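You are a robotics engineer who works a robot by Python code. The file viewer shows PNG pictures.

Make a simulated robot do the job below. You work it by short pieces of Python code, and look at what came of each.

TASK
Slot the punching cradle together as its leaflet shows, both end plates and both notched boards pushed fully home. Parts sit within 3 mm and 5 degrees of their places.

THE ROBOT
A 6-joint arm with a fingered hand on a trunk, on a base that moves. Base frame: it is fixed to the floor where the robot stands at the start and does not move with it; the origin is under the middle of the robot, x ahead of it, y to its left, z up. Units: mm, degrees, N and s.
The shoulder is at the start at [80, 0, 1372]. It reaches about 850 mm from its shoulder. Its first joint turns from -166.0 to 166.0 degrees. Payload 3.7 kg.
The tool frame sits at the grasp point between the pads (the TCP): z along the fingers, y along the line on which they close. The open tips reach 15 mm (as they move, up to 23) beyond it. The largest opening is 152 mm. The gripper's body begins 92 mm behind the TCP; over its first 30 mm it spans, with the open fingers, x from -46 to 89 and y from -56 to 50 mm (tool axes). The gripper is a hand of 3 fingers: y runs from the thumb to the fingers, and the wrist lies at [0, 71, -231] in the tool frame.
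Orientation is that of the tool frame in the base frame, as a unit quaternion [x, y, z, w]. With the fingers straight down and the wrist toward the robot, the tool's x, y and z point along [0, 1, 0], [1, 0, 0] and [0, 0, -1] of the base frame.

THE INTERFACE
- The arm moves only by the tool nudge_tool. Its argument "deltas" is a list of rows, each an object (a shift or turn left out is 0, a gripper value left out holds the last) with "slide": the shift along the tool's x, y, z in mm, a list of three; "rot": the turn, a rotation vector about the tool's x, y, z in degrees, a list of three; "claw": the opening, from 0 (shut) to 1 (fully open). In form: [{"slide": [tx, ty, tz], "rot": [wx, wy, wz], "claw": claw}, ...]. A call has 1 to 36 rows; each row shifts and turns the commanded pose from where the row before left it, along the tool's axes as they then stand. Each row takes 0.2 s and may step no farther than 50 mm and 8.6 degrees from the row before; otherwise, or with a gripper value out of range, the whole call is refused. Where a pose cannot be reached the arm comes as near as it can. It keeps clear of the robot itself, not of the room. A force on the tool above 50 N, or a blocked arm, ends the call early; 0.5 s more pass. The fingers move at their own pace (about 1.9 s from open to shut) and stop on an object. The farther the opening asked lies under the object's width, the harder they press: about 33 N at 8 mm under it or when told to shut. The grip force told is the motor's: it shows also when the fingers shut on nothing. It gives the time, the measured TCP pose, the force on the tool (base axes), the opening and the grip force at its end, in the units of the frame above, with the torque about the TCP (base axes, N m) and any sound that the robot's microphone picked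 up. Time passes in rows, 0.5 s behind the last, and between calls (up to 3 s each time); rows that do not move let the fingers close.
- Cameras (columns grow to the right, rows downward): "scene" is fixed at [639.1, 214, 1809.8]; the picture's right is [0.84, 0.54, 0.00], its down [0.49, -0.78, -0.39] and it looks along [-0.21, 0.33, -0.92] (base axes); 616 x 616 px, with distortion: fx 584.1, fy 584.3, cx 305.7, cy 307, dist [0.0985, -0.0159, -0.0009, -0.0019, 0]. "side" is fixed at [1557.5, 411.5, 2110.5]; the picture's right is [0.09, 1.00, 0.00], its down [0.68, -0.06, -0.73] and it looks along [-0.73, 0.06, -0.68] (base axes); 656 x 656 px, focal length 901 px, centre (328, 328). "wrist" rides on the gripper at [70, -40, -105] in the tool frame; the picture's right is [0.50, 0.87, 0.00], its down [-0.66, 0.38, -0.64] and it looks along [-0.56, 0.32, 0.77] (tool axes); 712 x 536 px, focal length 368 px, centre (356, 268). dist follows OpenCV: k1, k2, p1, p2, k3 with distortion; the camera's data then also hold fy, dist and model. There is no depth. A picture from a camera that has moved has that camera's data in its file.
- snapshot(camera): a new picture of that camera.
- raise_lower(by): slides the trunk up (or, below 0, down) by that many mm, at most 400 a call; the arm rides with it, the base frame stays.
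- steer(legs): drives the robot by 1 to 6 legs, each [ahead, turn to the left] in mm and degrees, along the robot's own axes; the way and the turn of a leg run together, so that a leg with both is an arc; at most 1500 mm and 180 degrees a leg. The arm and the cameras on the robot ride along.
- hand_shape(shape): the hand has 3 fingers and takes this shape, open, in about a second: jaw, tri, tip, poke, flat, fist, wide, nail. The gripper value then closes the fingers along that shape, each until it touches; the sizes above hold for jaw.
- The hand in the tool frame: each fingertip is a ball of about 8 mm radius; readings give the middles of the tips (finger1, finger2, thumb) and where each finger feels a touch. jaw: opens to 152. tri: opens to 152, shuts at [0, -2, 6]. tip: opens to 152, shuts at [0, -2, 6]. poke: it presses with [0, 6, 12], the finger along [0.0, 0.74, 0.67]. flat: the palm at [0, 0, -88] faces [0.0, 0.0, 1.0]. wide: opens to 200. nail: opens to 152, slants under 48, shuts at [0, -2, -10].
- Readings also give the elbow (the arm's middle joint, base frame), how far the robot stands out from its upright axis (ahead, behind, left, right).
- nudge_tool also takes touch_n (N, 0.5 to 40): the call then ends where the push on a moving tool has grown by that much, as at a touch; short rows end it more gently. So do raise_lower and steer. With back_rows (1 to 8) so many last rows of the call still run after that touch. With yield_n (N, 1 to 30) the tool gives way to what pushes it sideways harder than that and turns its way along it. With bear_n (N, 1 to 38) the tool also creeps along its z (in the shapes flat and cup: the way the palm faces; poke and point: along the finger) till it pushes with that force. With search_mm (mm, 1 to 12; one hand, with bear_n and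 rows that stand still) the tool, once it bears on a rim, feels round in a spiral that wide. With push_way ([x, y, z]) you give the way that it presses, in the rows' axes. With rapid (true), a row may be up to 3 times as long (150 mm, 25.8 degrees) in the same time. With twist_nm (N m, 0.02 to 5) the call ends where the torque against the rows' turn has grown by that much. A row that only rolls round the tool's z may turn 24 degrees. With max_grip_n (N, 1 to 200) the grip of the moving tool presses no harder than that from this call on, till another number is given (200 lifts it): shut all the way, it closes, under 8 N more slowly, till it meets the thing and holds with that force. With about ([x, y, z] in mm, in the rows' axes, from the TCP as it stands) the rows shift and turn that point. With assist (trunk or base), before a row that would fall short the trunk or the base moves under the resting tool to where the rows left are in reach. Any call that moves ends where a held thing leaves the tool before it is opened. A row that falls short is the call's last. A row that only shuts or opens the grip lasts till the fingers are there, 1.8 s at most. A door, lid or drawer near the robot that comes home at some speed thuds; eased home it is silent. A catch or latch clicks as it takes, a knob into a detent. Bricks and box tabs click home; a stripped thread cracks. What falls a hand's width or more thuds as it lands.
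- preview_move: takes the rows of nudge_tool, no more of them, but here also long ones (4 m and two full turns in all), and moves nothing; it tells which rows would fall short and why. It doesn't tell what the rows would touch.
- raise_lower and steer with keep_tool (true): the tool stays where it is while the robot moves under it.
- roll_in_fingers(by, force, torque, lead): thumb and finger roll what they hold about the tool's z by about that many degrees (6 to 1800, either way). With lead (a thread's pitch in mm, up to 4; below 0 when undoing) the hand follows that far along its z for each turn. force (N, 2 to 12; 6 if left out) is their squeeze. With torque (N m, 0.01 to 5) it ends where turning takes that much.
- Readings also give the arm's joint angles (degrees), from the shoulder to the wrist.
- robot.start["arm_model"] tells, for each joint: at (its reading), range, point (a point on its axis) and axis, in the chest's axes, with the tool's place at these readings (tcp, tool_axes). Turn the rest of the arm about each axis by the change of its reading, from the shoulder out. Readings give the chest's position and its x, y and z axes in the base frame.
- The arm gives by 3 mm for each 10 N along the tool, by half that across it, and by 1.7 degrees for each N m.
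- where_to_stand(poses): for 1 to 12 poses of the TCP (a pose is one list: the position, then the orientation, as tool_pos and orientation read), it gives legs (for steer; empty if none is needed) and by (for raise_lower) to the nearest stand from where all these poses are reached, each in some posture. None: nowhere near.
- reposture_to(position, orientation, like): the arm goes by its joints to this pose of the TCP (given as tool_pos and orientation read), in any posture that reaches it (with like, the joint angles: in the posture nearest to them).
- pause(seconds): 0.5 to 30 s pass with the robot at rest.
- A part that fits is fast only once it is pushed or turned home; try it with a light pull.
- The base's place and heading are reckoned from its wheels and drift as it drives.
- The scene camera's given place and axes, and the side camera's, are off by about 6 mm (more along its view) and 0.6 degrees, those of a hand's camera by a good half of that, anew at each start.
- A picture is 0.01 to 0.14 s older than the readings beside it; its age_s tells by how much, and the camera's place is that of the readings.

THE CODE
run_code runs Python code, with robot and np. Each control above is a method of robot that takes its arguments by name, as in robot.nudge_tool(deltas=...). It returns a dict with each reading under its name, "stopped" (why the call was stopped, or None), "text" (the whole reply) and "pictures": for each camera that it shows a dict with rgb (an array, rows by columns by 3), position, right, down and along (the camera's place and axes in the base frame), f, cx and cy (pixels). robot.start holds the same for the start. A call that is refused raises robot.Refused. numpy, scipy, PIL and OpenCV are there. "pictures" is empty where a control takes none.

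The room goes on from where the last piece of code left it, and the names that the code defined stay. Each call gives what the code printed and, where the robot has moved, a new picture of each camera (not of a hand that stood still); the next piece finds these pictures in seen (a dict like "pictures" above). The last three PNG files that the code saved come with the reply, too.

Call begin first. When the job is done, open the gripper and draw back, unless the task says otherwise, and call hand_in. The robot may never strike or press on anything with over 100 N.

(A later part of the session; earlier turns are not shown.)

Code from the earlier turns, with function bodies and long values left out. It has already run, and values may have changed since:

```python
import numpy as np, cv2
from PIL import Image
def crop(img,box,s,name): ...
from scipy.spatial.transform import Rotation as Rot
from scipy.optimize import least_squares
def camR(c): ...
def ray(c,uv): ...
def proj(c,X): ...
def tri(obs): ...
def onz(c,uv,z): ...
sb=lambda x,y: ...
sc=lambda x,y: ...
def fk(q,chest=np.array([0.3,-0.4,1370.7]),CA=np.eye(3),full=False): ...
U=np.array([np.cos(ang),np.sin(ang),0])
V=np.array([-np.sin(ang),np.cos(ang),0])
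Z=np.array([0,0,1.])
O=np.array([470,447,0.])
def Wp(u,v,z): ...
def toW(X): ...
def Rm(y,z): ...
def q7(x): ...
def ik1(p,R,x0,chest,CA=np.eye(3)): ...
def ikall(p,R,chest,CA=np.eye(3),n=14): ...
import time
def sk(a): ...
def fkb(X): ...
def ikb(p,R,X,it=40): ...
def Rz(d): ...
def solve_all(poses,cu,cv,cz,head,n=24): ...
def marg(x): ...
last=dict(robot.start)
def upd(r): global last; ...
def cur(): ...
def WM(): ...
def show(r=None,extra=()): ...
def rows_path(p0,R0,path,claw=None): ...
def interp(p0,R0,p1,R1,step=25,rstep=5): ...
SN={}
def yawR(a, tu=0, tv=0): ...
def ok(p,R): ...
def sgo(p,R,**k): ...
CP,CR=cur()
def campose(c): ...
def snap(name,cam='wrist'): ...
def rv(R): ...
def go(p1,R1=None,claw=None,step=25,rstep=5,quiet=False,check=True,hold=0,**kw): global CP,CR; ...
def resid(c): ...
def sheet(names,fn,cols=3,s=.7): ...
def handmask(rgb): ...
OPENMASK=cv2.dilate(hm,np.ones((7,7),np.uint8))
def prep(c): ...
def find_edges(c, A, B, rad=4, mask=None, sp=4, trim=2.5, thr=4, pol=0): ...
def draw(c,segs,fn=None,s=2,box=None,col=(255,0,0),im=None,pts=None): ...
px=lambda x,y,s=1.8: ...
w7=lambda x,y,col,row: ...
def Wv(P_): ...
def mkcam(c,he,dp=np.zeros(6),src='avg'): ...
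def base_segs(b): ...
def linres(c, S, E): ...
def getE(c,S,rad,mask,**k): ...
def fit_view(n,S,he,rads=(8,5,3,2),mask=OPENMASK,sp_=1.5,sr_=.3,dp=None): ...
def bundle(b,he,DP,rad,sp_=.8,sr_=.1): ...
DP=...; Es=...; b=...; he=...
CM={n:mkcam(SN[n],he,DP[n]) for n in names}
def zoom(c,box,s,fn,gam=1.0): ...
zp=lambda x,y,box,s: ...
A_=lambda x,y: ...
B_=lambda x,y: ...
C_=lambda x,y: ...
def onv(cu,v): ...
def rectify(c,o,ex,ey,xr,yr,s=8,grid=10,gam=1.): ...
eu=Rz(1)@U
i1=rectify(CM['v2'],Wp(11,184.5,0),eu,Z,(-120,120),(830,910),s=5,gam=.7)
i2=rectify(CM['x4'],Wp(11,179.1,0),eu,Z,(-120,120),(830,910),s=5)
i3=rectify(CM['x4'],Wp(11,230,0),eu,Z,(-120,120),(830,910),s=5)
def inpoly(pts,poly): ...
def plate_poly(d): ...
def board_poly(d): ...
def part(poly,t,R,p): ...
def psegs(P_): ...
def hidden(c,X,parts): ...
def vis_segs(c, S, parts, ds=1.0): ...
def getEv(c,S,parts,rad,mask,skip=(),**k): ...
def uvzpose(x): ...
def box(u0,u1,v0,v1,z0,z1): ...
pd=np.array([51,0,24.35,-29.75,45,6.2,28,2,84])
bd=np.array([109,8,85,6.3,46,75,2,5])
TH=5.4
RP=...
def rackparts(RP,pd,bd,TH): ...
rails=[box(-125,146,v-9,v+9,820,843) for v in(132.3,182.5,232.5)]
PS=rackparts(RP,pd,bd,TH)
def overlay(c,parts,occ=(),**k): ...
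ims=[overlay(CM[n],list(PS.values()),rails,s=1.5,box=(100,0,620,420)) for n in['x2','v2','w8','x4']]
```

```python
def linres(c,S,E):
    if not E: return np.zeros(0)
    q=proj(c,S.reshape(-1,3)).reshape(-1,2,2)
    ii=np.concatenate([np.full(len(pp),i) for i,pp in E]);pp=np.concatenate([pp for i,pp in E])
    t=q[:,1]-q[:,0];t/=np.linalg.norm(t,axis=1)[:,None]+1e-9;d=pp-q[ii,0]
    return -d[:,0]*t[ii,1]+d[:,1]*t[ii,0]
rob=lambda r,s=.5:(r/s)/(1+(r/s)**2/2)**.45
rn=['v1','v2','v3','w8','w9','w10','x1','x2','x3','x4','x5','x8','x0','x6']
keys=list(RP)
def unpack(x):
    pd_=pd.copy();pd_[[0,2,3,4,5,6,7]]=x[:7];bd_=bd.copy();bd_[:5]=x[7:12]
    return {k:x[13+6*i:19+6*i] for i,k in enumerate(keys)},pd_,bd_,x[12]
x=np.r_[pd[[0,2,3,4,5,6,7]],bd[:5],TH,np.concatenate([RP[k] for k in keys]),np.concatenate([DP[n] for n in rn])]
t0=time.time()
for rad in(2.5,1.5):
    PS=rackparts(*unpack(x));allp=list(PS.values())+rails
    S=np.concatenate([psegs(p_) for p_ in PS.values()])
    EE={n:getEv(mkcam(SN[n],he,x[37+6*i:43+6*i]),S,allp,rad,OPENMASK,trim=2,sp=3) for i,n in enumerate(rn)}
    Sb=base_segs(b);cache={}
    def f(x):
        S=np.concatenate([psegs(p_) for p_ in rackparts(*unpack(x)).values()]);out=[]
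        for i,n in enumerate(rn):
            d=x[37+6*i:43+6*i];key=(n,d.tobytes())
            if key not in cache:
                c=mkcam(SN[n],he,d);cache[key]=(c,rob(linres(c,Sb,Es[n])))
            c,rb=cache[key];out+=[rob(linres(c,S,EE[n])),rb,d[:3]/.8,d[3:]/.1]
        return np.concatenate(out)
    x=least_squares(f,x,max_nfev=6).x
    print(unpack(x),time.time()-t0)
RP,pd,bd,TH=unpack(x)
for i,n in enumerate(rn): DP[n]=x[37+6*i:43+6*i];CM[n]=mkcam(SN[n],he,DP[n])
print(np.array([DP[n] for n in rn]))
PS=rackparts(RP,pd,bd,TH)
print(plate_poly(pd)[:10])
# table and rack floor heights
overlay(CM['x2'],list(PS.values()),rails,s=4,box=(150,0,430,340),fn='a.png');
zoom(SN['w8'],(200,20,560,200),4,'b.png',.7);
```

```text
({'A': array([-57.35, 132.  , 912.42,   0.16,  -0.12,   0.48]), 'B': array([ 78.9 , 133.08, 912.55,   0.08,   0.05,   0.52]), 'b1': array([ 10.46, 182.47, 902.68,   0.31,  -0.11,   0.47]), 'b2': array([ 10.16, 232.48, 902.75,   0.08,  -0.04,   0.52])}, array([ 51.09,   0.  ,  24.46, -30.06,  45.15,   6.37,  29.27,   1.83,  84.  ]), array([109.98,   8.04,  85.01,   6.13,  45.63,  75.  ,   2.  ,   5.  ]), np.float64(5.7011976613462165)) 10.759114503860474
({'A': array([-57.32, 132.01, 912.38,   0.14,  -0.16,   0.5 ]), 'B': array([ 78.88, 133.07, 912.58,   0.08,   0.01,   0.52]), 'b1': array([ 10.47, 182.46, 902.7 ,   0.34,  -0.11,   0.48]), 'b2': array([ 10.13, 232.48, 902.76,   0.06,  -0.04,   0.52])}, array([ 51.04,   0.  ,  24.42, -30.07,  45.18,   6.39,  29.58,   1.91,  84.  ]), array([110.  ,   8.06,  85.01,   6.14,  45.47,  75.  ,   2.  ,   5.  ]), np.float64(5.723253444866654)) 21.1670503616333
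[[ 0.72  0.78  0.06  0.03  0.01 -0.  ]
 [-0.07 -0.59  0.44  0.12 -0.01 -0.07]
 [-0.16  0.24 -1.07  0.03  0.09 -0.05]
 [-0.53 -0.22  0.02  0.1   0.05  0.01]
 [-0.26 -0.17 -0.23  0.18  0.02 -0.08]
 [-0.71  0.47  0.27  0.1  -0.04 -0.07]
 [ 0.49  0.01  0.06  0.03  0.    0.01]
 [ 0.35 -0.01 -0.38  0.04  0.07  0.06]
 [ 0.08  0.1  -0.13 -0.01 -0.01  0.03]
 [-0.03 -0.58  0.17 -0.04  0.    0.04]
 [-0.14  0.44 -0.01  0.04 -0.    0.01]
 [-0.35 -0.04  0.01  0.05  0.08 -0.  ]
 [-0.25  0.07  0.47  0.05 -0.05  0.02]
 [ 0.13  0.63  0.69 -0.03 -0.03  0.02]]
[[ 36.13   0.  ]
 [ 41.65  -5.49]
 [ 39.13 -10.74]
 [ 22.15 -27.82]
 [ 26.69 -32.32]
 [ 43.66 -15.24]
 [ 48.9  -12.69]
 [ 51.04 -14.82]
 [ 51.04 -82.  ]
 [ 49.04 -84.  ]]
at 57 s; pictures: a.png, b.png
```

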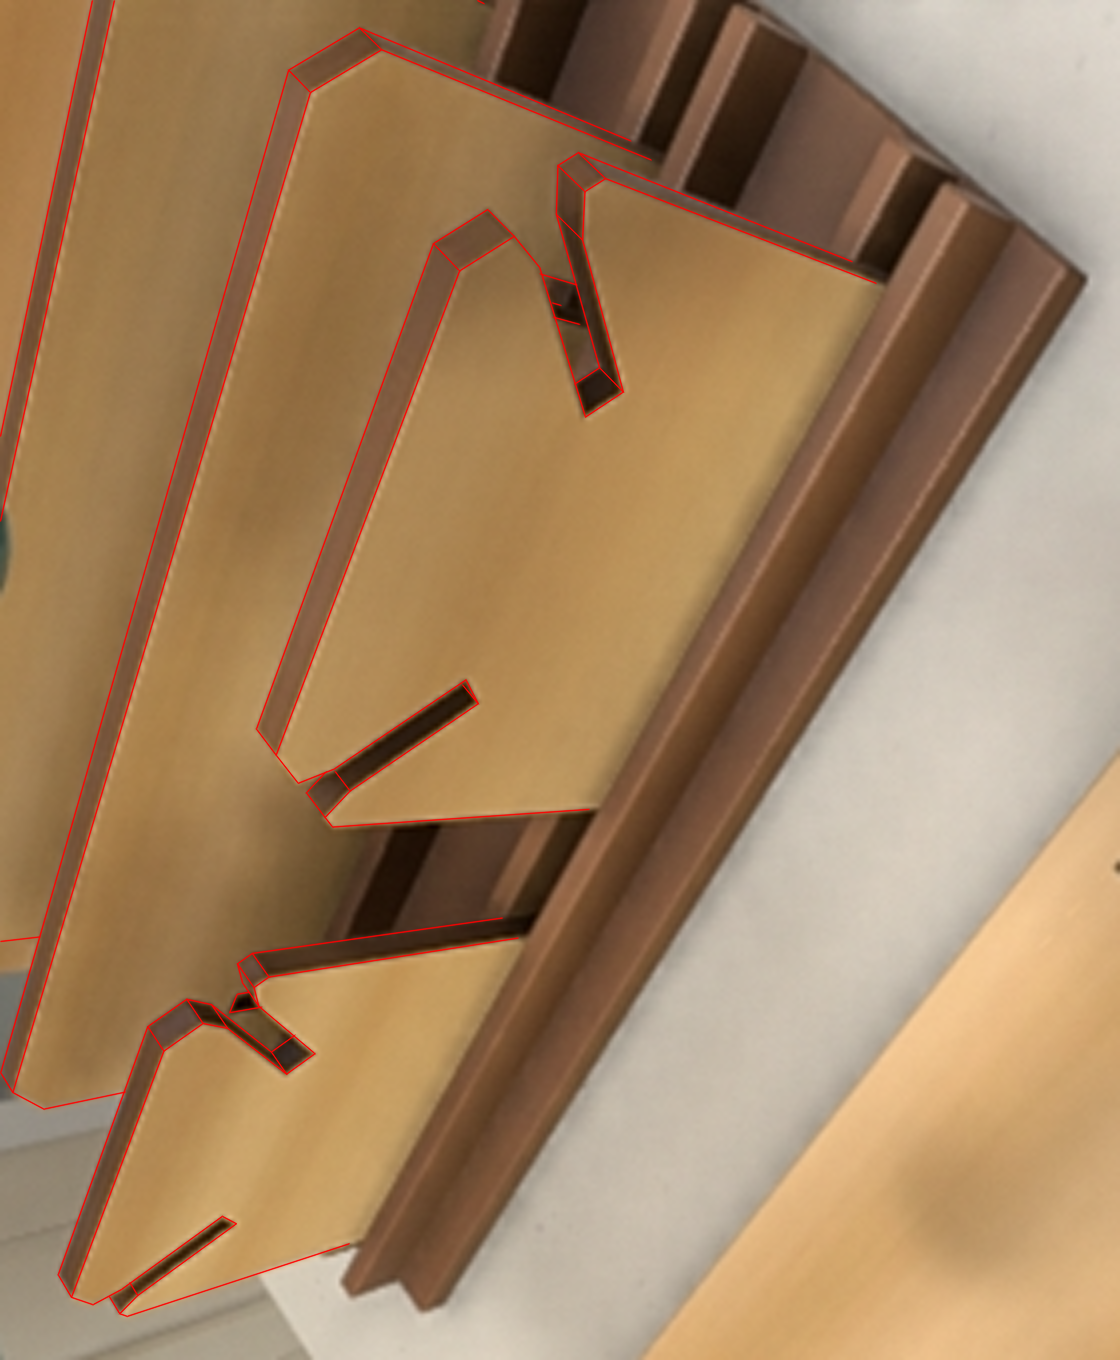

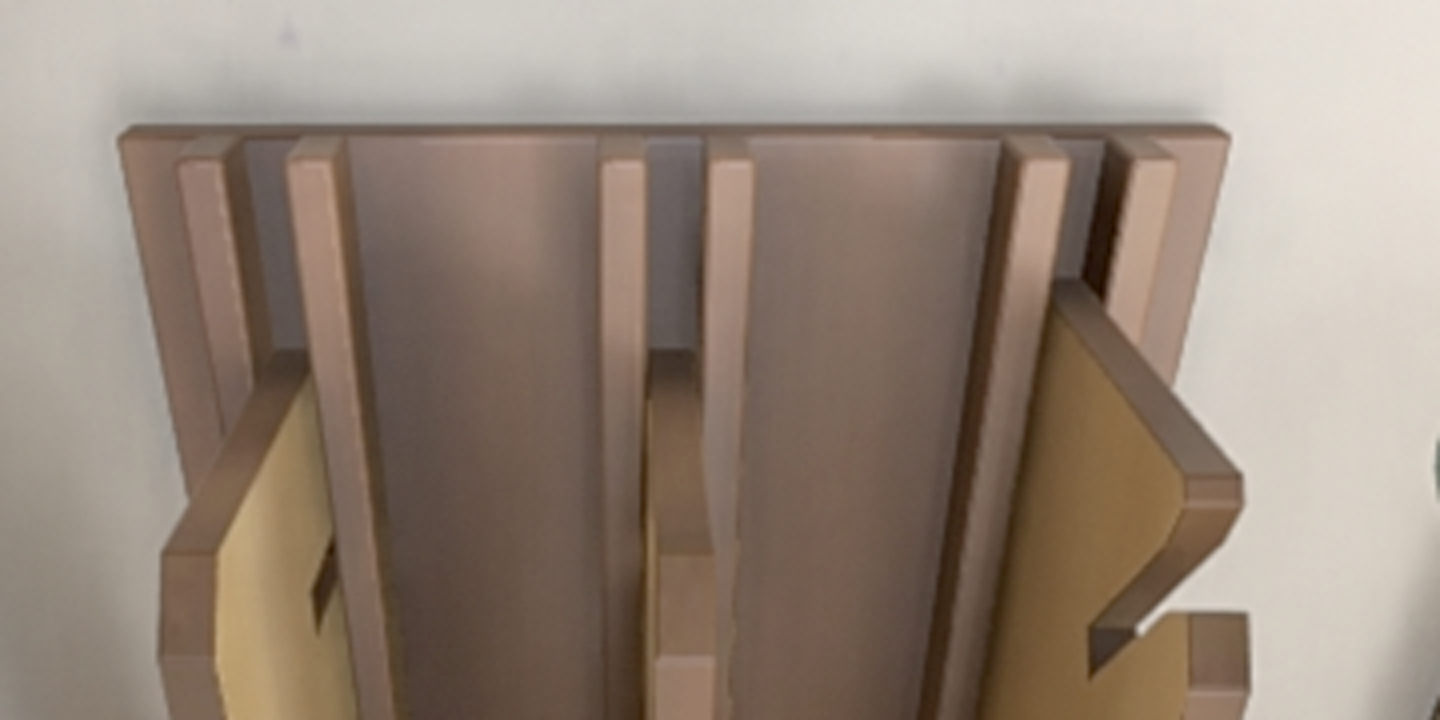

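```python
def onu(c,uv,u):
    o,d=ray(c,uv);return toW(o+d*(u-(o-O)@U)/(d@U))
print('plate bottom',onu(CM['w8'],zp(1068,281,(200,20),4),78.88+51.04),'board bottom',onu(CM['w8'],zp(672,351,(200,20),4),120.47), onu(CM['w8'],zp(292,351,(200,20),4),120.13))
X,e=tri([(CM['v1'],px(679,713)),(CM['v3'],px(688,646)),(CM['v2'],px(843,763))]);print('table corner',toW(X),e)
poses={}
for k,p_,R_ in [('pA',(-57,132,895),yawR(0)),('pAu',(-57,132,950),yawR(0)),('pB',(79,133,895),yawR(0)),('pBu',(79,133,950),yawR(0)),
 ('L',(-73,-8,890),yawR(90)),('Lu',(-73,-8,950),yawR(90)),('R',(97,-7,890),yawR(90)),('Ru',(97,-7,950),yawR(90)),
 ('b1',(10,182,885),yawR(0)),('b2',(10,232,885),yawR(0)),('b2u',(10,232,990),yawR(0)),('far',(12,35,900),yawR(0,-45)),('farU',(12,90,955),yawR(0,-45)),('near',(12,-50,900),yawR(0,45)),('nearU',(12,-105,955),yawR(0,45))]:
    poses[k]=(Wp(*p_),R_)
print(' '*22,' '.join('%7s'%k for k in poses))
for su in(-440,-400,-370):
  for sv in(120,160,200):
    for cz in(1400,1440,1475):
        hd=30;cu=su-80*np.cos(np.radians(hd));cv=sv-80*np.sin(np.radians(hd))
        r=solve_all(poses,cu,cv,cz,25+hd,n=10)
        print('%22s'%str((su,sv,cz)),' '.join('%7s'%('%d/%d'%max((int(marg(x)),int(s)) for x,s in o if x[5]>0) if any(x[5]>0 for x,s in o) else '.') for k,o in r.items()))
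```

```text
plate bottom [129.92 132.25 830.9 ] board bottom [120.47 183.42 829.88] [120.13 234.53 830.2 ]
table corner [-195.9 -114.9  807. ] [6.0, 3.7, 3.7]
                            pA     pAu      pB     pBu       L      Lu       R      Ru      b1      b2     b2u     far    farU    near   nearU
     (-440, 120, 1400)   6/111       .   24/41   13/62   14/94  11/105   10/78    7/94   17/87   22/87   6/105   17/82    6/91       .       .
     (-440, 120, 1440)  12/104   4/114       .   21/48   17/86   13/98   13/60    9/84   24/75   29/74  12/100   26/69   14/82       .       .
     (-440, 120, 1475)   18/95   9/108       .   29/27   19/78   15/91   18/31   11/72   31/58   36/58       .   35/53   22/72       .       .
     (-440, 160, 1400)   3/109       .   23/34   12/58   20/98  16/109   16/69   12/87   14/85   18/87   3/106   17/83    5/94       .       .
     (-440, 160, 1440)   9/101   0/111       .   19/42   23/90  19/102   20/47   15/76   21/73   25/75   8/100   26/70   13/85       .       .
     (-440, 160, 1475)   15/91   6/105       .   22/16   27/82   22/95       .   17/62   29/56   32/59   13/94   36/54   21/75       .       .
     (-440, 200, 1400)   0/105       .   24/20   11/50  26/102  21/112   22/55   17/77   12/82   15/86   0/105   18/82       .       .       .
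     (-440, 200, 1440)    6/96       .       .   19/32   29/94  24/106   26/24   20/64   19/69   22/73    5/99   27/69   14/87       .       .
     (-440, 200, 1475)   13/86   3/101       .       .   33/86   27/99       .   24/46   26/51   29/57   10/93   37/52   21/77       .       .
     (-400, 120, 1400)       .       .   16/72    7/86   17/90   13/99   10/95   7/109  14/103  18/103   3/117   12/98   1/105       .       .
     (-400, 120, 1440)   9/114   1/121   23/57   13/76   20/82       .   12/83   9/101   20/94   25/94   8/113   20/88    9/98       .       .
     (-400, 120, 1475)  15/107   6/117   32/34   19/65   23/76   18/87   15/69   11/91   26/83   31/82  14/108   29/76   16/90       .       .
     (-400, 160, 1400)   0/118       .   14/68    5/82   23/95  19/104   16/91  12/104  10/102  15/103   0/118   12/99   1/107       .       .
     (-400, 160, 1440)   6/112       .   22/51   11/72   27/88   22/98   19/78       .   17/92   21/94   5/113   21/89   9/100       .       .
     (-400, 160, 1475)  12/105   3/115   28/25   18/60   30/81   25/92   23/60       .   23/81   27/83  10/109   29/77   16/93       .       .
     (-400, 200, 1400)       .       .   13/61    3/77  29/100  24/109   22/83   17/97    7/99  11/102       .   13/98   1/108       .       .
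     (-400, 200, 1440)   3/109       .   21/42   10/66   33/93  27/104   25/66   20/88   14/89   18/93   1/113   22/89   9/101       .       .
     (-400, 200, 1475)   9/100   0/112       .   16/53       .       .   31/43       .   20/77   24/81   7/108   30/77   16/94       .       .
     (-370, 120, 1400)   2/121       .   12/88    4/99   20/85   15/94   11/98   8/112  12/112  16/112   1/123   9/106       .       .       .
     (-370, 120, 1440)   8/116       .       .       .   23/79   18/88   13/87  10/103  18/104  23/104   7/120   18/98   6/107       .       .
     (-370, 120, 1475)  14/111   5/119   26/61   15/82   26/73   21/83   15/76   11/94   24/95   29/95  12/116   26/88  13/100       .       .
     (-370, 160, 1400)       .       .   10/84    1/96   26/92  21/100   16/98  13/111   8/111  13/112       .  10/107       .       .       .
     (-370, 160, 1440)   4/117       .   16/72    7/88   30/85   24/95   19/87  15/103  14/103  19/105   3/120   18/99   6/109       .       .
     (-370, 160, 1475)  10/111   1/120   24/56   13/79   33/79   27/89   22/74   17/94   20/94   25/96   8/116   26/89  13/102       .       .
     (-370, 200, 1400)       .       .    8/79       .   31/98  23/107   22/95  18/107   5/109   9/111       .  10/107       .       .       .
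     (-370, 200, 1440)   0/115       .       .    5/82   35/92  30/101   25/82  20/100  11/100  15/104       .   19/98   6/110       .       .
     (-370, 200, 1475)   6/108       .   23/47   11/72   39/86   33/96   30/67   23/91   17/91   21/94       .   27/89  14/103       .       .
at 57 s; pictures: none, as the robot has not moved
```

```python
for n,q in(('v1',(679,713)),('v3',(688,646)),('v2',(843,763))): print(toW(onz(CM[n],px(*q),821)))
rx,ry,rh=last['robot x, y, heading'];print(toW([rx,ry,0]),rh-25)
tool={'t':(Wp(-25,0,950),yawR(0))}
for st in[(-407,-243,35),(-481,-295,35),(-481,-295,60),(-481,-295,88),(-478,-200,88),(-475,-100,88),(-472,0,88),(-469,80,88),(-469,80,60),(-469,80,30)]:
    print(st,[[(np.round(x).astype(int).tolist(),int(s)) for x,s in solve_all(tool,st[0],st[1],cz,st[2]+25)['t']] for cz in(1410,1440)])
```

```text
[-166.75 -100.59  821.  ]
[-182.92 -101.52  821.  ]
[-182.8   -99.13  821.  ]
[-406.58 -240.84    0.  ] 35.1
(-407, -243, 35) [[([13, 10, 109, 37, -100, 125], 118)], [([13, 9, 105, 37, -95, 121], 115)]]
(-481, -295, 35) [[([10, 25, 88, 36, -92, 123], 108)], [([10, 23, 83, 36, -88, 119], 103)]]
(-481, -295, 60) [[([40, 27, 83, 37, -93, 118], 103)], [([40, 26, 78, 37, -89, 115], 98)]]
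(-481, -295, 88) [[([70, 33, 73, 38, -91, 114], 89)], [([70, 32, 68, 38, -87, 110], 82)]]
(-478, -200, 88) [[([82, 29, 81, 41, -101, 107], 98)], [([82, 28, 76, 40, -96, 103], 92)]]
(-475, -100, 88) [[([94, 28, 82, 43, -109, 98], 98)], [([94, 27, 77, 41, -105, 94], 92)]]
(-472, 0, 88) [[([107, 32, 76, 42, -115, 87], 89)], [([107, 31, 70, 41, -110, 83], 83)]]
(-469, 80, 88) [[], [([116, 37, 59, 38, -112, 72], 66)]]
(-469, 80, 60) [[], []]
(-469, 80, 30) [[], []]
at 57 s; pictures: none, as the robot has not moved
```

```python
def sync():
    global CP,CR
    r=upd(robot.pause(seconds=.5));c=robot.snapshot(camera='wrist')['pictures']['wrist'];p,R=campose(c);p2,R2=cur()
    CP=(p+p2)/2;CR=Rot.from_matrix((R+R2)/2).as_matrix()
def stand():
    rx,ry,rh=last['robot x, y, heading'];print('stand',toW([rx,ry,0])[:2],round(rh-25,1),'chest',last['chest position'][2],last['stands out'])
go(Wp(-10,-10,960),yawR(30))
r=upd(robot.raise_lower(by=30,keep_tool=True));show();stand()
r=upd(robot.steer(legs=[[-90,0],[0,53]],keep_tool=True));show();stand()
```

```text
t 58.9 uvz [ -8.22 -11.95 959.6 ] y [-0.497, -0.868, 0.004] z [-0.002, -0.004, -1.0] F [-0.02 -0.76  0.5 ] T [ 0.02 -0.01  0.03] open 151.8 grip 0.0 q [12.5, 8.5, 0.0, 114.2, 23.0, -89.2, 149.1] stop None
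    joints allow a turn about the tool's z of : [20.0, -50.0]
t 60.1 uvz [ -8.22 -11.72 959.1 ] y [-0.495, -0.869, 0.004] z [-0.002, -0.004, -1.0] F [-0.26 -0.32 -0.4 ] T [ 0.   -0.01 -0.01] open 151.8 grip 0.0 q [12.4, 6.6, 0.0, 109.5, 23.1, -83.3, 146.5] stop None
stand [-406.58 -240.84] 35.1 chest 1440.5 [553.0, 268.0, 304.0, 304.0]
t 70.2 uvz [-14.95  -3.18 960.1 ] y [-0.476, -0.879, 0.004] z [-0.002, -0.004, -1.0] F [ 0.01 -0.45  0.  ] T [-0.   -0.03  0.03] open 151.8 grip 0.0 q [70.0, 29.0, 0.0, 75.3, 26.6, -74.4, 137.3] stop None
stand [-482.88 -295.62] 89.2 chest 1441.1 [386.0, 268.0, 304.0, 573.0]
at 70 s; pictures: scene, wrist, side
```

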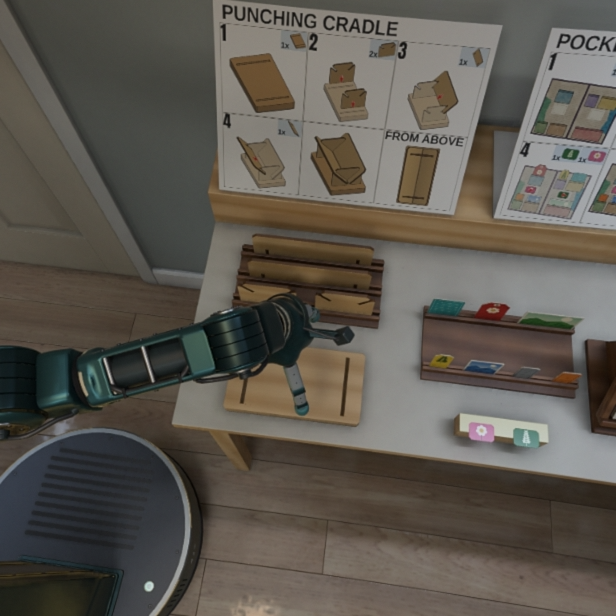

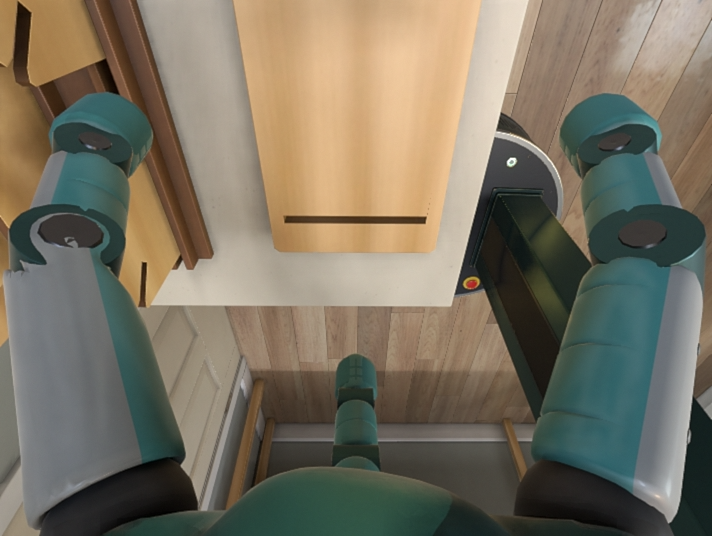

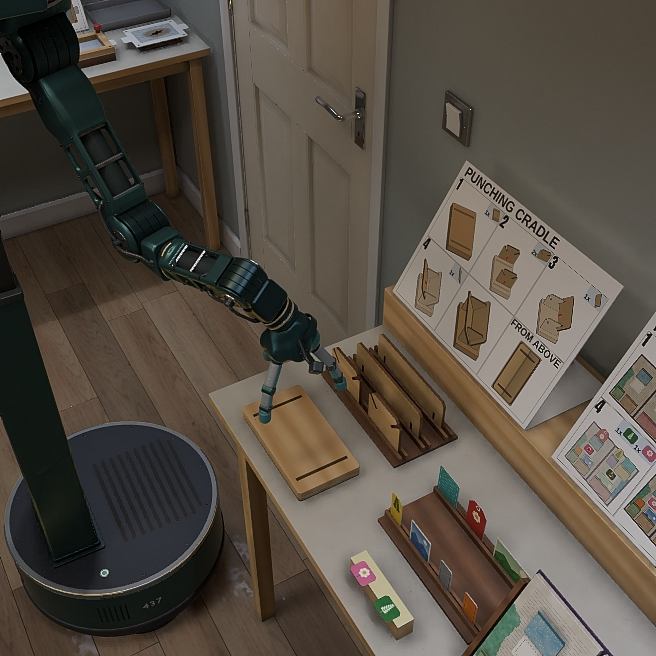

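```python
r=upd(robot.steer(legs=[[380,0],[0,-55]],keep_tool=True));show();stand()
r=upd(robot.raise_lower(by=30,keep_tool=True));show();stand()
sync();show()
```

```text
t 86.3 uvz [-18.32  -5.69 958.2 ] y [-0.501, -0.866, 0.004] z [-0.004, -0.003, -1.0] F [ 0.32 -0.26 -0.1 ] T [ 0.03 -0.01  0.  ] open 151.8 grip 0.1 q [61.7, 20.2, 0.0, 89.9, 41.4, -104.7, 104.0] stop None
stand [-476.92   88.88] 32.5 chest 1440.9 [431.0, 268.0, 304.0, 421.0]
t 87.4 uvz [-17.88  -5.45 958.  ] y [-0.501, -0.866, 0.004] z [-0.004, -0.003, -1.0] F [-0.07 -0.63  0.3 ] T [ 0.   -0.01 -0.02] open 151.8 grip 0.1 q [61.7, 19.4, 0.0, 84.9, 40.6, -100.3, 100.1] stop None
stand [-476.92   88.88] 32.6 chest 1470.5 [431.0, 268.0, 304.0, 421.0]
t 87.9 uvz [-17.97  -5.41 958.4 ] y [-0.501, -0.866, 0.004] z [-0.004, -0.003, -1.0] F [0.36 0.05 0.1 ] T [ 0.01 -0.    0.  ] open 151.8 grip 0.0 q [61.7, 19.4, 0.0, 85.0, 40.6, -100.4, 100.1] stop None
    mean force : [-0.09, -0.31, -0.13]
at 88 s; pictures: scene, wrist, side
```

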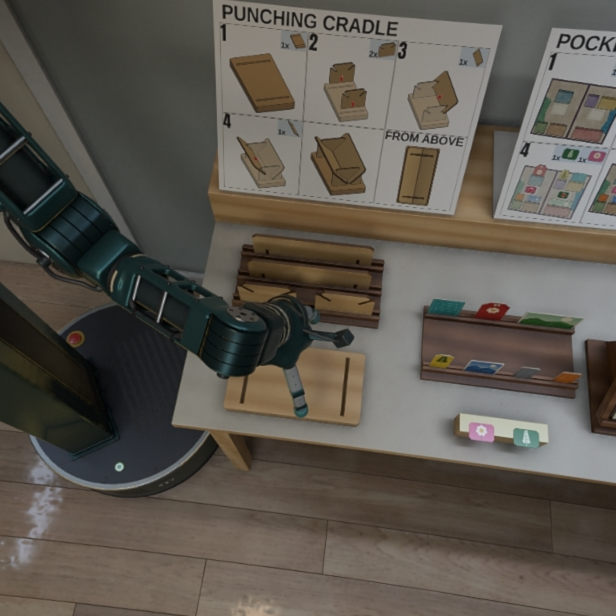

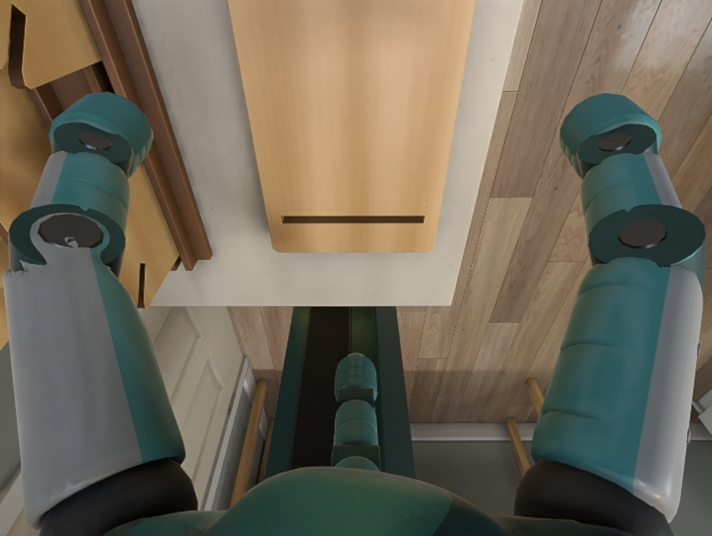

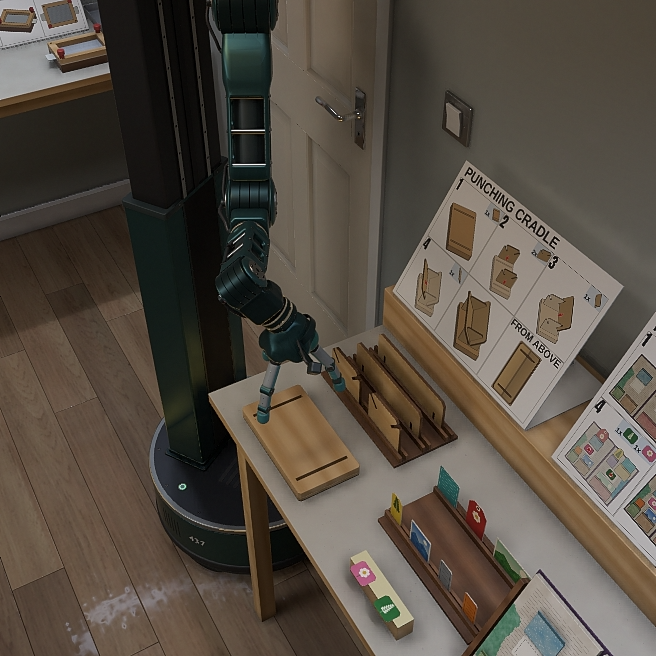

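```python
def setframe(du,dv,dyaw):
    global O,U,V
    O=O+du*U+dv*V;U=Rz(dyaw)@U;V=Rz(dyaw)@V
setframe(b[0],b[1],b[3]);ZB=b[2];b[:2]=0;b[3]=0
pd[[0,2,3,4,8]]=[51,24.4,-30.07,45.1,82];bd[[0,1,2,5]]=[110,8,85,72.6]
def plate_poly(d):
    hw,tw,ex,ez,a,sw,ls,fl,H=d[:9]
    a=np.radians(a);t=np.array([np.cos(a),np.sin(a)]);n=np.array([-t[1],t[0]]);e=np.array([ex,ez]);m=e+t*ls
    side=m-n*((m[0]-hw)/n[0]); top=m-n*(m[1]/n[1])
    r=np.array([top,m+n*(sw/2+fl),m-t*5.5+n*sw/2,e+n*sw/2,e-n*sw/2,m-t*5.5-n*sw/2,m-n*(sw/2+fl),side,np.array([hw,-H])])
    return np.vstack([r,r[::-1]*[-1,1]])
RP={'A':np.array([-68.1,140.1,912.5,0,0,0]),'B':np.array([68,140.1,912.5,0,0,0]),'b1':np.array([0,190.05,902.7,0,0,0]),'b2':np.array([0,240.05,902.7,0,0,0])}
def box(u0,u1,v0,v1,z0,z1): return part(np.array([(u0,z0),(u1,z0),(u1,z1),(u0,z1)]),v1-v0,WM().T,Wp(0,(v0+v1)/2,0))
def static():
    ps=list(rackparts(RP,pd,bd,TH).values())
    occ=[box(-136,136,v-10,v+10,820,843) for v in(140,190,240)]+[box(-114,114,-61,61,820,ZB-.3)]
    return ps,occ
def localize(n,rads=(10,6,3,2,1.5),mask=None,sp_=3,sr_=.5,extra=(),dp=None,verbose=True):
    ps,occ=static();S=np.concatenate([base_segs(b)]+[psegs(p_) for p_ in ps]);dp=np.zeros(6) if dp is None else dp
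    mask=OPENMASK if mask is None else mask
    for rad in rads:
        E=getEv(mkcam(SN[n],he,dp),S,ps+occ+list(extra),rad,mask,trim=2,sp=3)
        f=lambda x:np.r_[rob(linres(mkcam(SN[n],he,x),S,E),max(.5,rad/4)),x[:3]/sp_,x[3:]/sr_]
        dp=least_squares(f,dp,max_nfev=15).x
    c=mkcam(SN[n],he,dp);r=linres(c,S,E);DP[n]=dp;CM[n]=c
    if verbose: print(n,'dp',dp,'n',len(r),'med',round(float(np.median(abs(r))),2),'| true-cmd',WM()@(c['P']-SN[n]['cp']),WM()@rv(c['R']@SN[n]['cR'].T))
    return c
def scene_overlay(c,extra=(),**k):
    ps,occ=static();S=np.concatenate([base_segs(b)]+[psegs(p_) for p_ in ps])
    im=draw(c,[(a,b_) for i,a,b_ in vis_segs(c,S,ps+occ+list(extra))],**{**k,'fn':None})
    for P_ in extra: im=draw(c,[(a,b_) for i,a,b_ in vis_segs(c,psegs(P_),ps+occ+list(extra))],im=im,col=(0,0,255),**{**k,'fn':None})
    if k.get('fn'): Image.fromarray(im).save(k['fn'])
    return im
for i,(p,R) in enumerate([(Wp(30,-20,950),yawR(70)),(Wp(20,-40,930),yawR(90)),(Wp(50,60,960),yawR(45)),(Wp(50,140,960),yawR(10))]):
    try: go(p,R,quiet=True,hold=3)
    except RuntimeError as e: print(i,str(e)[:150]);continue
    snap('y%d'%i);print(last['joint angles'])
ims=[scene_overlay(mkcam(SN[n],he),s=1) for n in SN if n[0]=='y']
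while len(ims)<4: ims.append(ims[0])
Image.fromarray(np.vstack([np.hstack(ims[:2]),np.hstack(ims[2:4])])).save('a.png')
```

```text
[58.2, 22.5, 0.0, 78.3, 28.9, -72.9, 132.0]
[58.5, 19.7, 0.0, 78.0, 18.9, -62.3, 150.3]
[49.5, 25.1, 0.0, 76.0, 35.1, -81.7, 118.3]
[41.1, 29.4, 0.0, 68.5, 40.0, -95.3, 95.8]
at 97 s; pictures: scene, wrist, side, a.png
```

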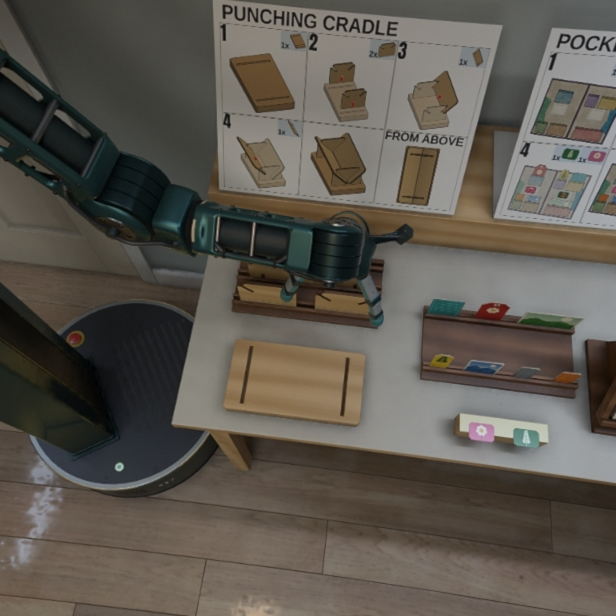

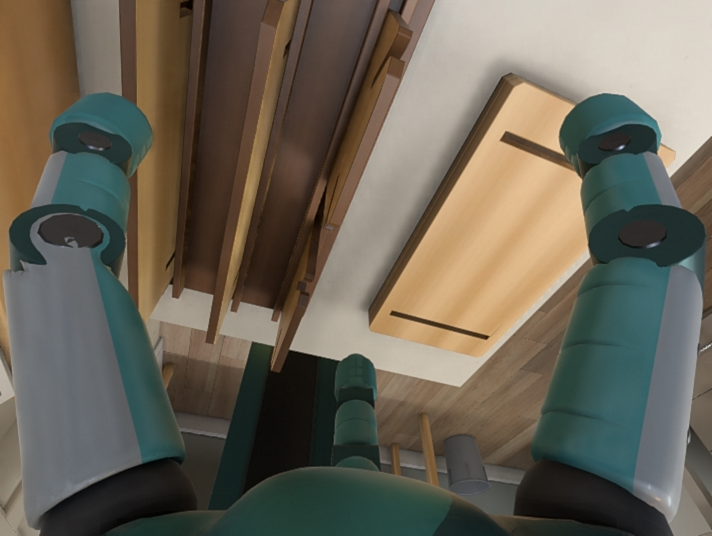

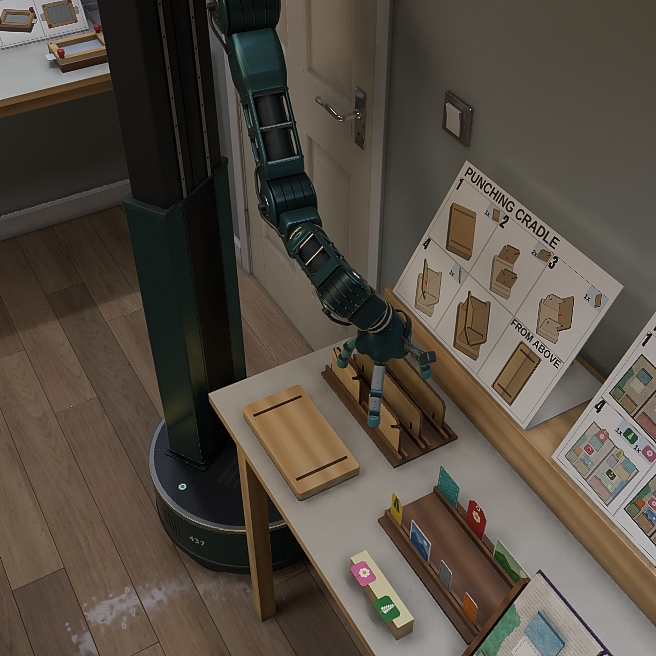

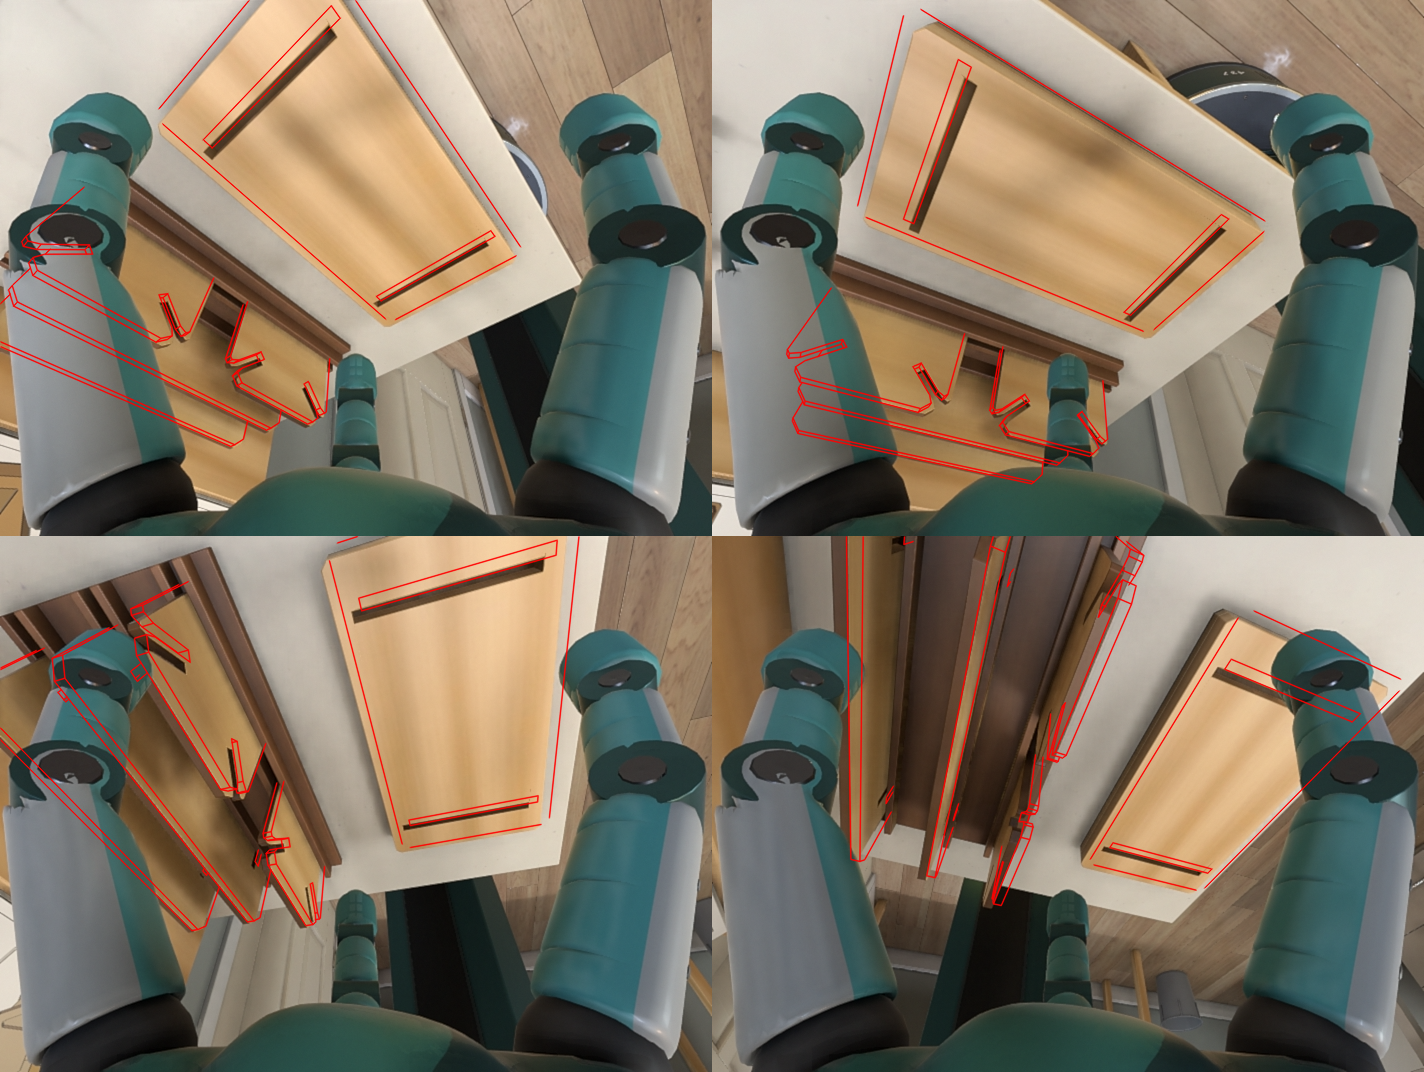

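```python
c=mkcam(SN['y2'],he)
pp=[toW(onz(c,q,ZB)) for q in[(353,616-536),(543,565-536),(404,827-536),(528,806-536)]];print(np.array(pp))
m=np.mean(pp,0);d=pp[0]+pp[1]-pp[2]-pp[3];print(m,np.degrees(np.arctan2(d[1],d[0])))
setframe(m[0],m[1],np.degrees(np.arctan2(d[1],d[0])))
def reframe(ns):
    # move the work frame so that the mean correction is zero
    yaw=np.mean([DP[n][5] for n in ns]);Pm=np.array([toW(mkcam(SN[n],he)['P']) for n in ns]);Pt=np.array([toW(CM[n]['P']) for n in ns])
    t=(Pm-Pt@Rz(-yaw).T).mean(0);print('frame shift',t,-yaw);setframe(t[0],t[1],-yaw)
ns=['y0','y1','y2','y3']
for n in ns: localize(n,rads=(5,3,2,1.5))
reframe(ns)
for n in ns: localize(n,rads=(3,2,1.5))
ims=[scene_overlay(CM[n],s=1) for n in ns]
Image.fromarray(np.vstack([np.hstack(ims[:2]),np.hstack(ims[2:4])])).save('a.png')
```

```text
[[ 80.25  56.68 841.67]
 [ 78.84 -45.58 841.67]
 [-89.41  56.6  841.67]
 [-91.59 -44.66 841.67]]
[ -5.48   5.76 841.67] -0.14323952012847418
y0 dp [-0.51 -0.69 -0.22  0.08  0.04  0.09] n 886 med 0.19 | true-cmd [-0.32 -0.59  1.01] [-0.1   0.08  0.42]
y1 dp [-0.16 -0.68 -0.22  0.17  0.08  0.13] n 906 med 0.19 | true-cmd [-0.26  0.64 -0.65] [0.39 0.23 0.11]
y2 dp [ 0.4  -0.3   0.75  0.12  0.11  0.13] n 1057 med 0.17 | true-cmd [1.03 1.97 0.68] [-0.11 -0.01  0.42]
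y3 dp [ 1.12  0.65 -0.46 -0.13  0.01  0.1 ] n 1088 med 0.24 | true-cmd [-0.29  2.34 -0.38] [-0.3  -0.09  0.28]
frame shift [-0.27  0.34  0.04] -0.11278085514531772
y0 dp [-0.83 -0.42 -0.22  0.08  0.04 -0.02] n 886 med 0.19 | true-cmd [-0.65 -0.32  1.01] [-0.1   0.08  0.31]
y1 dp [-0.52 -0.39 -0.22  0.17  0.08  0.02] n 906 med 0.19 | true-cmd [-0.62  0.93 -0.65] [ 0.39  0.23 -0.  ]
y2 dp [ 0.24 -0.07  0.75  0.12  0.11  0.01] n 1057 med 0.17 | true-cmd [0.87 2.2  0.68] [-0.11 -0.01  0.31]
y3 dp [ 1.12  0.88 -0.45 -0.13  0.01 -0.01] n 1088 med 0.24 | true-cmd [-0.3   2.57 -0.38] [-0.3  -0.09  0.17]
at 97 s; pictures: a.png
```

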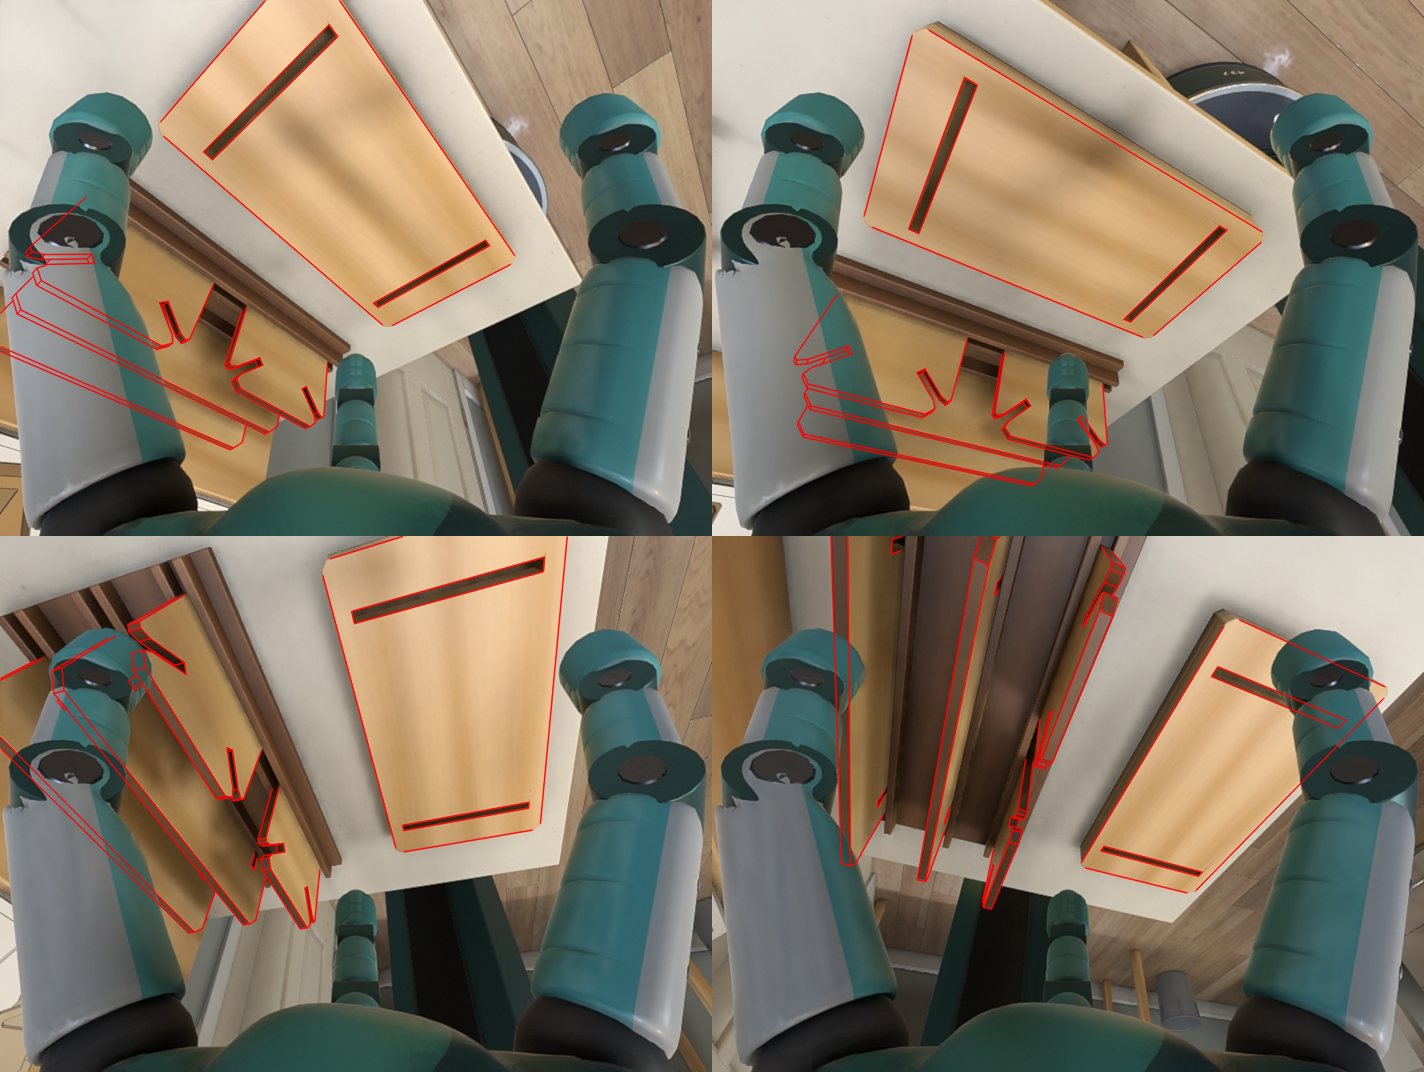

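```python
go(Wp(68,136.5,950),yawR(0),quiet=True)
def claw(v,n=1,**k):
    r=upd(robot.nudge_tool(deltas=[{'claw':v}]*n,**k));show(extra=('fingertips',));return r
for v in(.5,.2,.1,.04):
    claw(v,2);snap('k%d'%(v*100))
claw(.17,2);snap('k17')
sheet(['k50','k20','k10','k4'],'a.png',2,1.0)
```

```text
t 99.6 uvz [ 66.97 137.82 949.4 ] y [0.0, -1.0, 0.002] z [0.002, -0.002, -1.0] F [-0.98 -0.2   0.3 ] T [-0.02  0.01 -0.01] open 74.4 grip 0.0 q [40.4, 34.4, 0.0, 57.2, 39.7, -96.2, 84.9] stop None
    mean force : [-0.25, 0.1, 0.04]
    fingertips : [[41.0, 22.4, 6.4], [-40.3, 22.8, 6.4], [-0.2, -45.5, 6.5]]
    joints allow a turn about the tool's z of : [80.0, -40.0]
t 101.4 uvz [ 66.97 137.82 949.4 ] y [0.0, -1.0, 0.002] z [0.002, -0.002, -1.0] F [ 0.14 -0.18  0.6 ] T [ 0.01  0.03 -0.02] open 29.3 grip 0.1 q [40.4, 34.4, 0.0, 57.2, 39.7, -96.2, 84.9] stop None
    mean force : [-0.04, 0.04, 0.14]
    fingertips : [[18.8, 11.5, 6.2], [-18.5, 11.2, 5.6], [0.6, -23.0, 6.9]]
    joints allow a turn about the tool's z of : [80.0, -40.0]
t 102.6 uvz [ 66.97 137.82 949.4 ] y [0.0, -1.0, 0.002] z [0.002, -0.002, -1.0] F [-0.7  -0.55 -1.1 ] T [ 0.04 -0.02  0.  ] open 14.1 grip 0.1 q [40.4, 34.4, 0.0, 57.2, 39.7, -96.2, 84.9] stop None
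    mean force : [0.03, 0.08, 0.15]
    fingertips : [[11.8, 7.2, 6.1], [-11.5, 7.3, 6.0], [-0.2, -15.2, 6.6]]
    joints allow a turn about the tool's z of : [80.0, -40.0]
t 103.8 uvz [ 66.97 137.82 949.4 ] y [0.0, -1.0, 0.002] z [0.002, -0.002, -1.0] F [ 0.46 -0.66 -0.3 ] T [0.01 0.02 0.  ] open 5.6 grip 0.1 q [40.4, 34.4, 0.0, 57.2, 39.7, -96.2, 84.9] stop None
    mean force : [0.14, -0.15, 0.17]
    fingertips : [[7.3, 3.8, 5.0], [-6.9, 4.1, 5.1], [-0.9, -8.5, 4.9]]
    joints allow a turn about the tool's z of : [80.0, -40.0]
t 104.8 uvz [ 66.97 137.82 949.4 ] y [0.0, -1.0, 0.002] z [0.002, -0.002, -1.0] F [ 0.39  0.37 -0.3 ] T [-0.01  0.    0.02] open 24.8 grip 0.1 q [40.4, 34.4, 0.0, 57.2, 39.7, -96.2, 84.9] stop None
    mean force : [0.06, -0.07, 0.22]
    fingertips : [[17.9, 9.6, 6.8], [-17.9, 11.6, 6.2], [0.1, -20.7, 5.9]]
    joints allow a turn about the tool's z of : [80.0, -40.0]
at 105 s; pictures: scene, wrist, side, a.png
```

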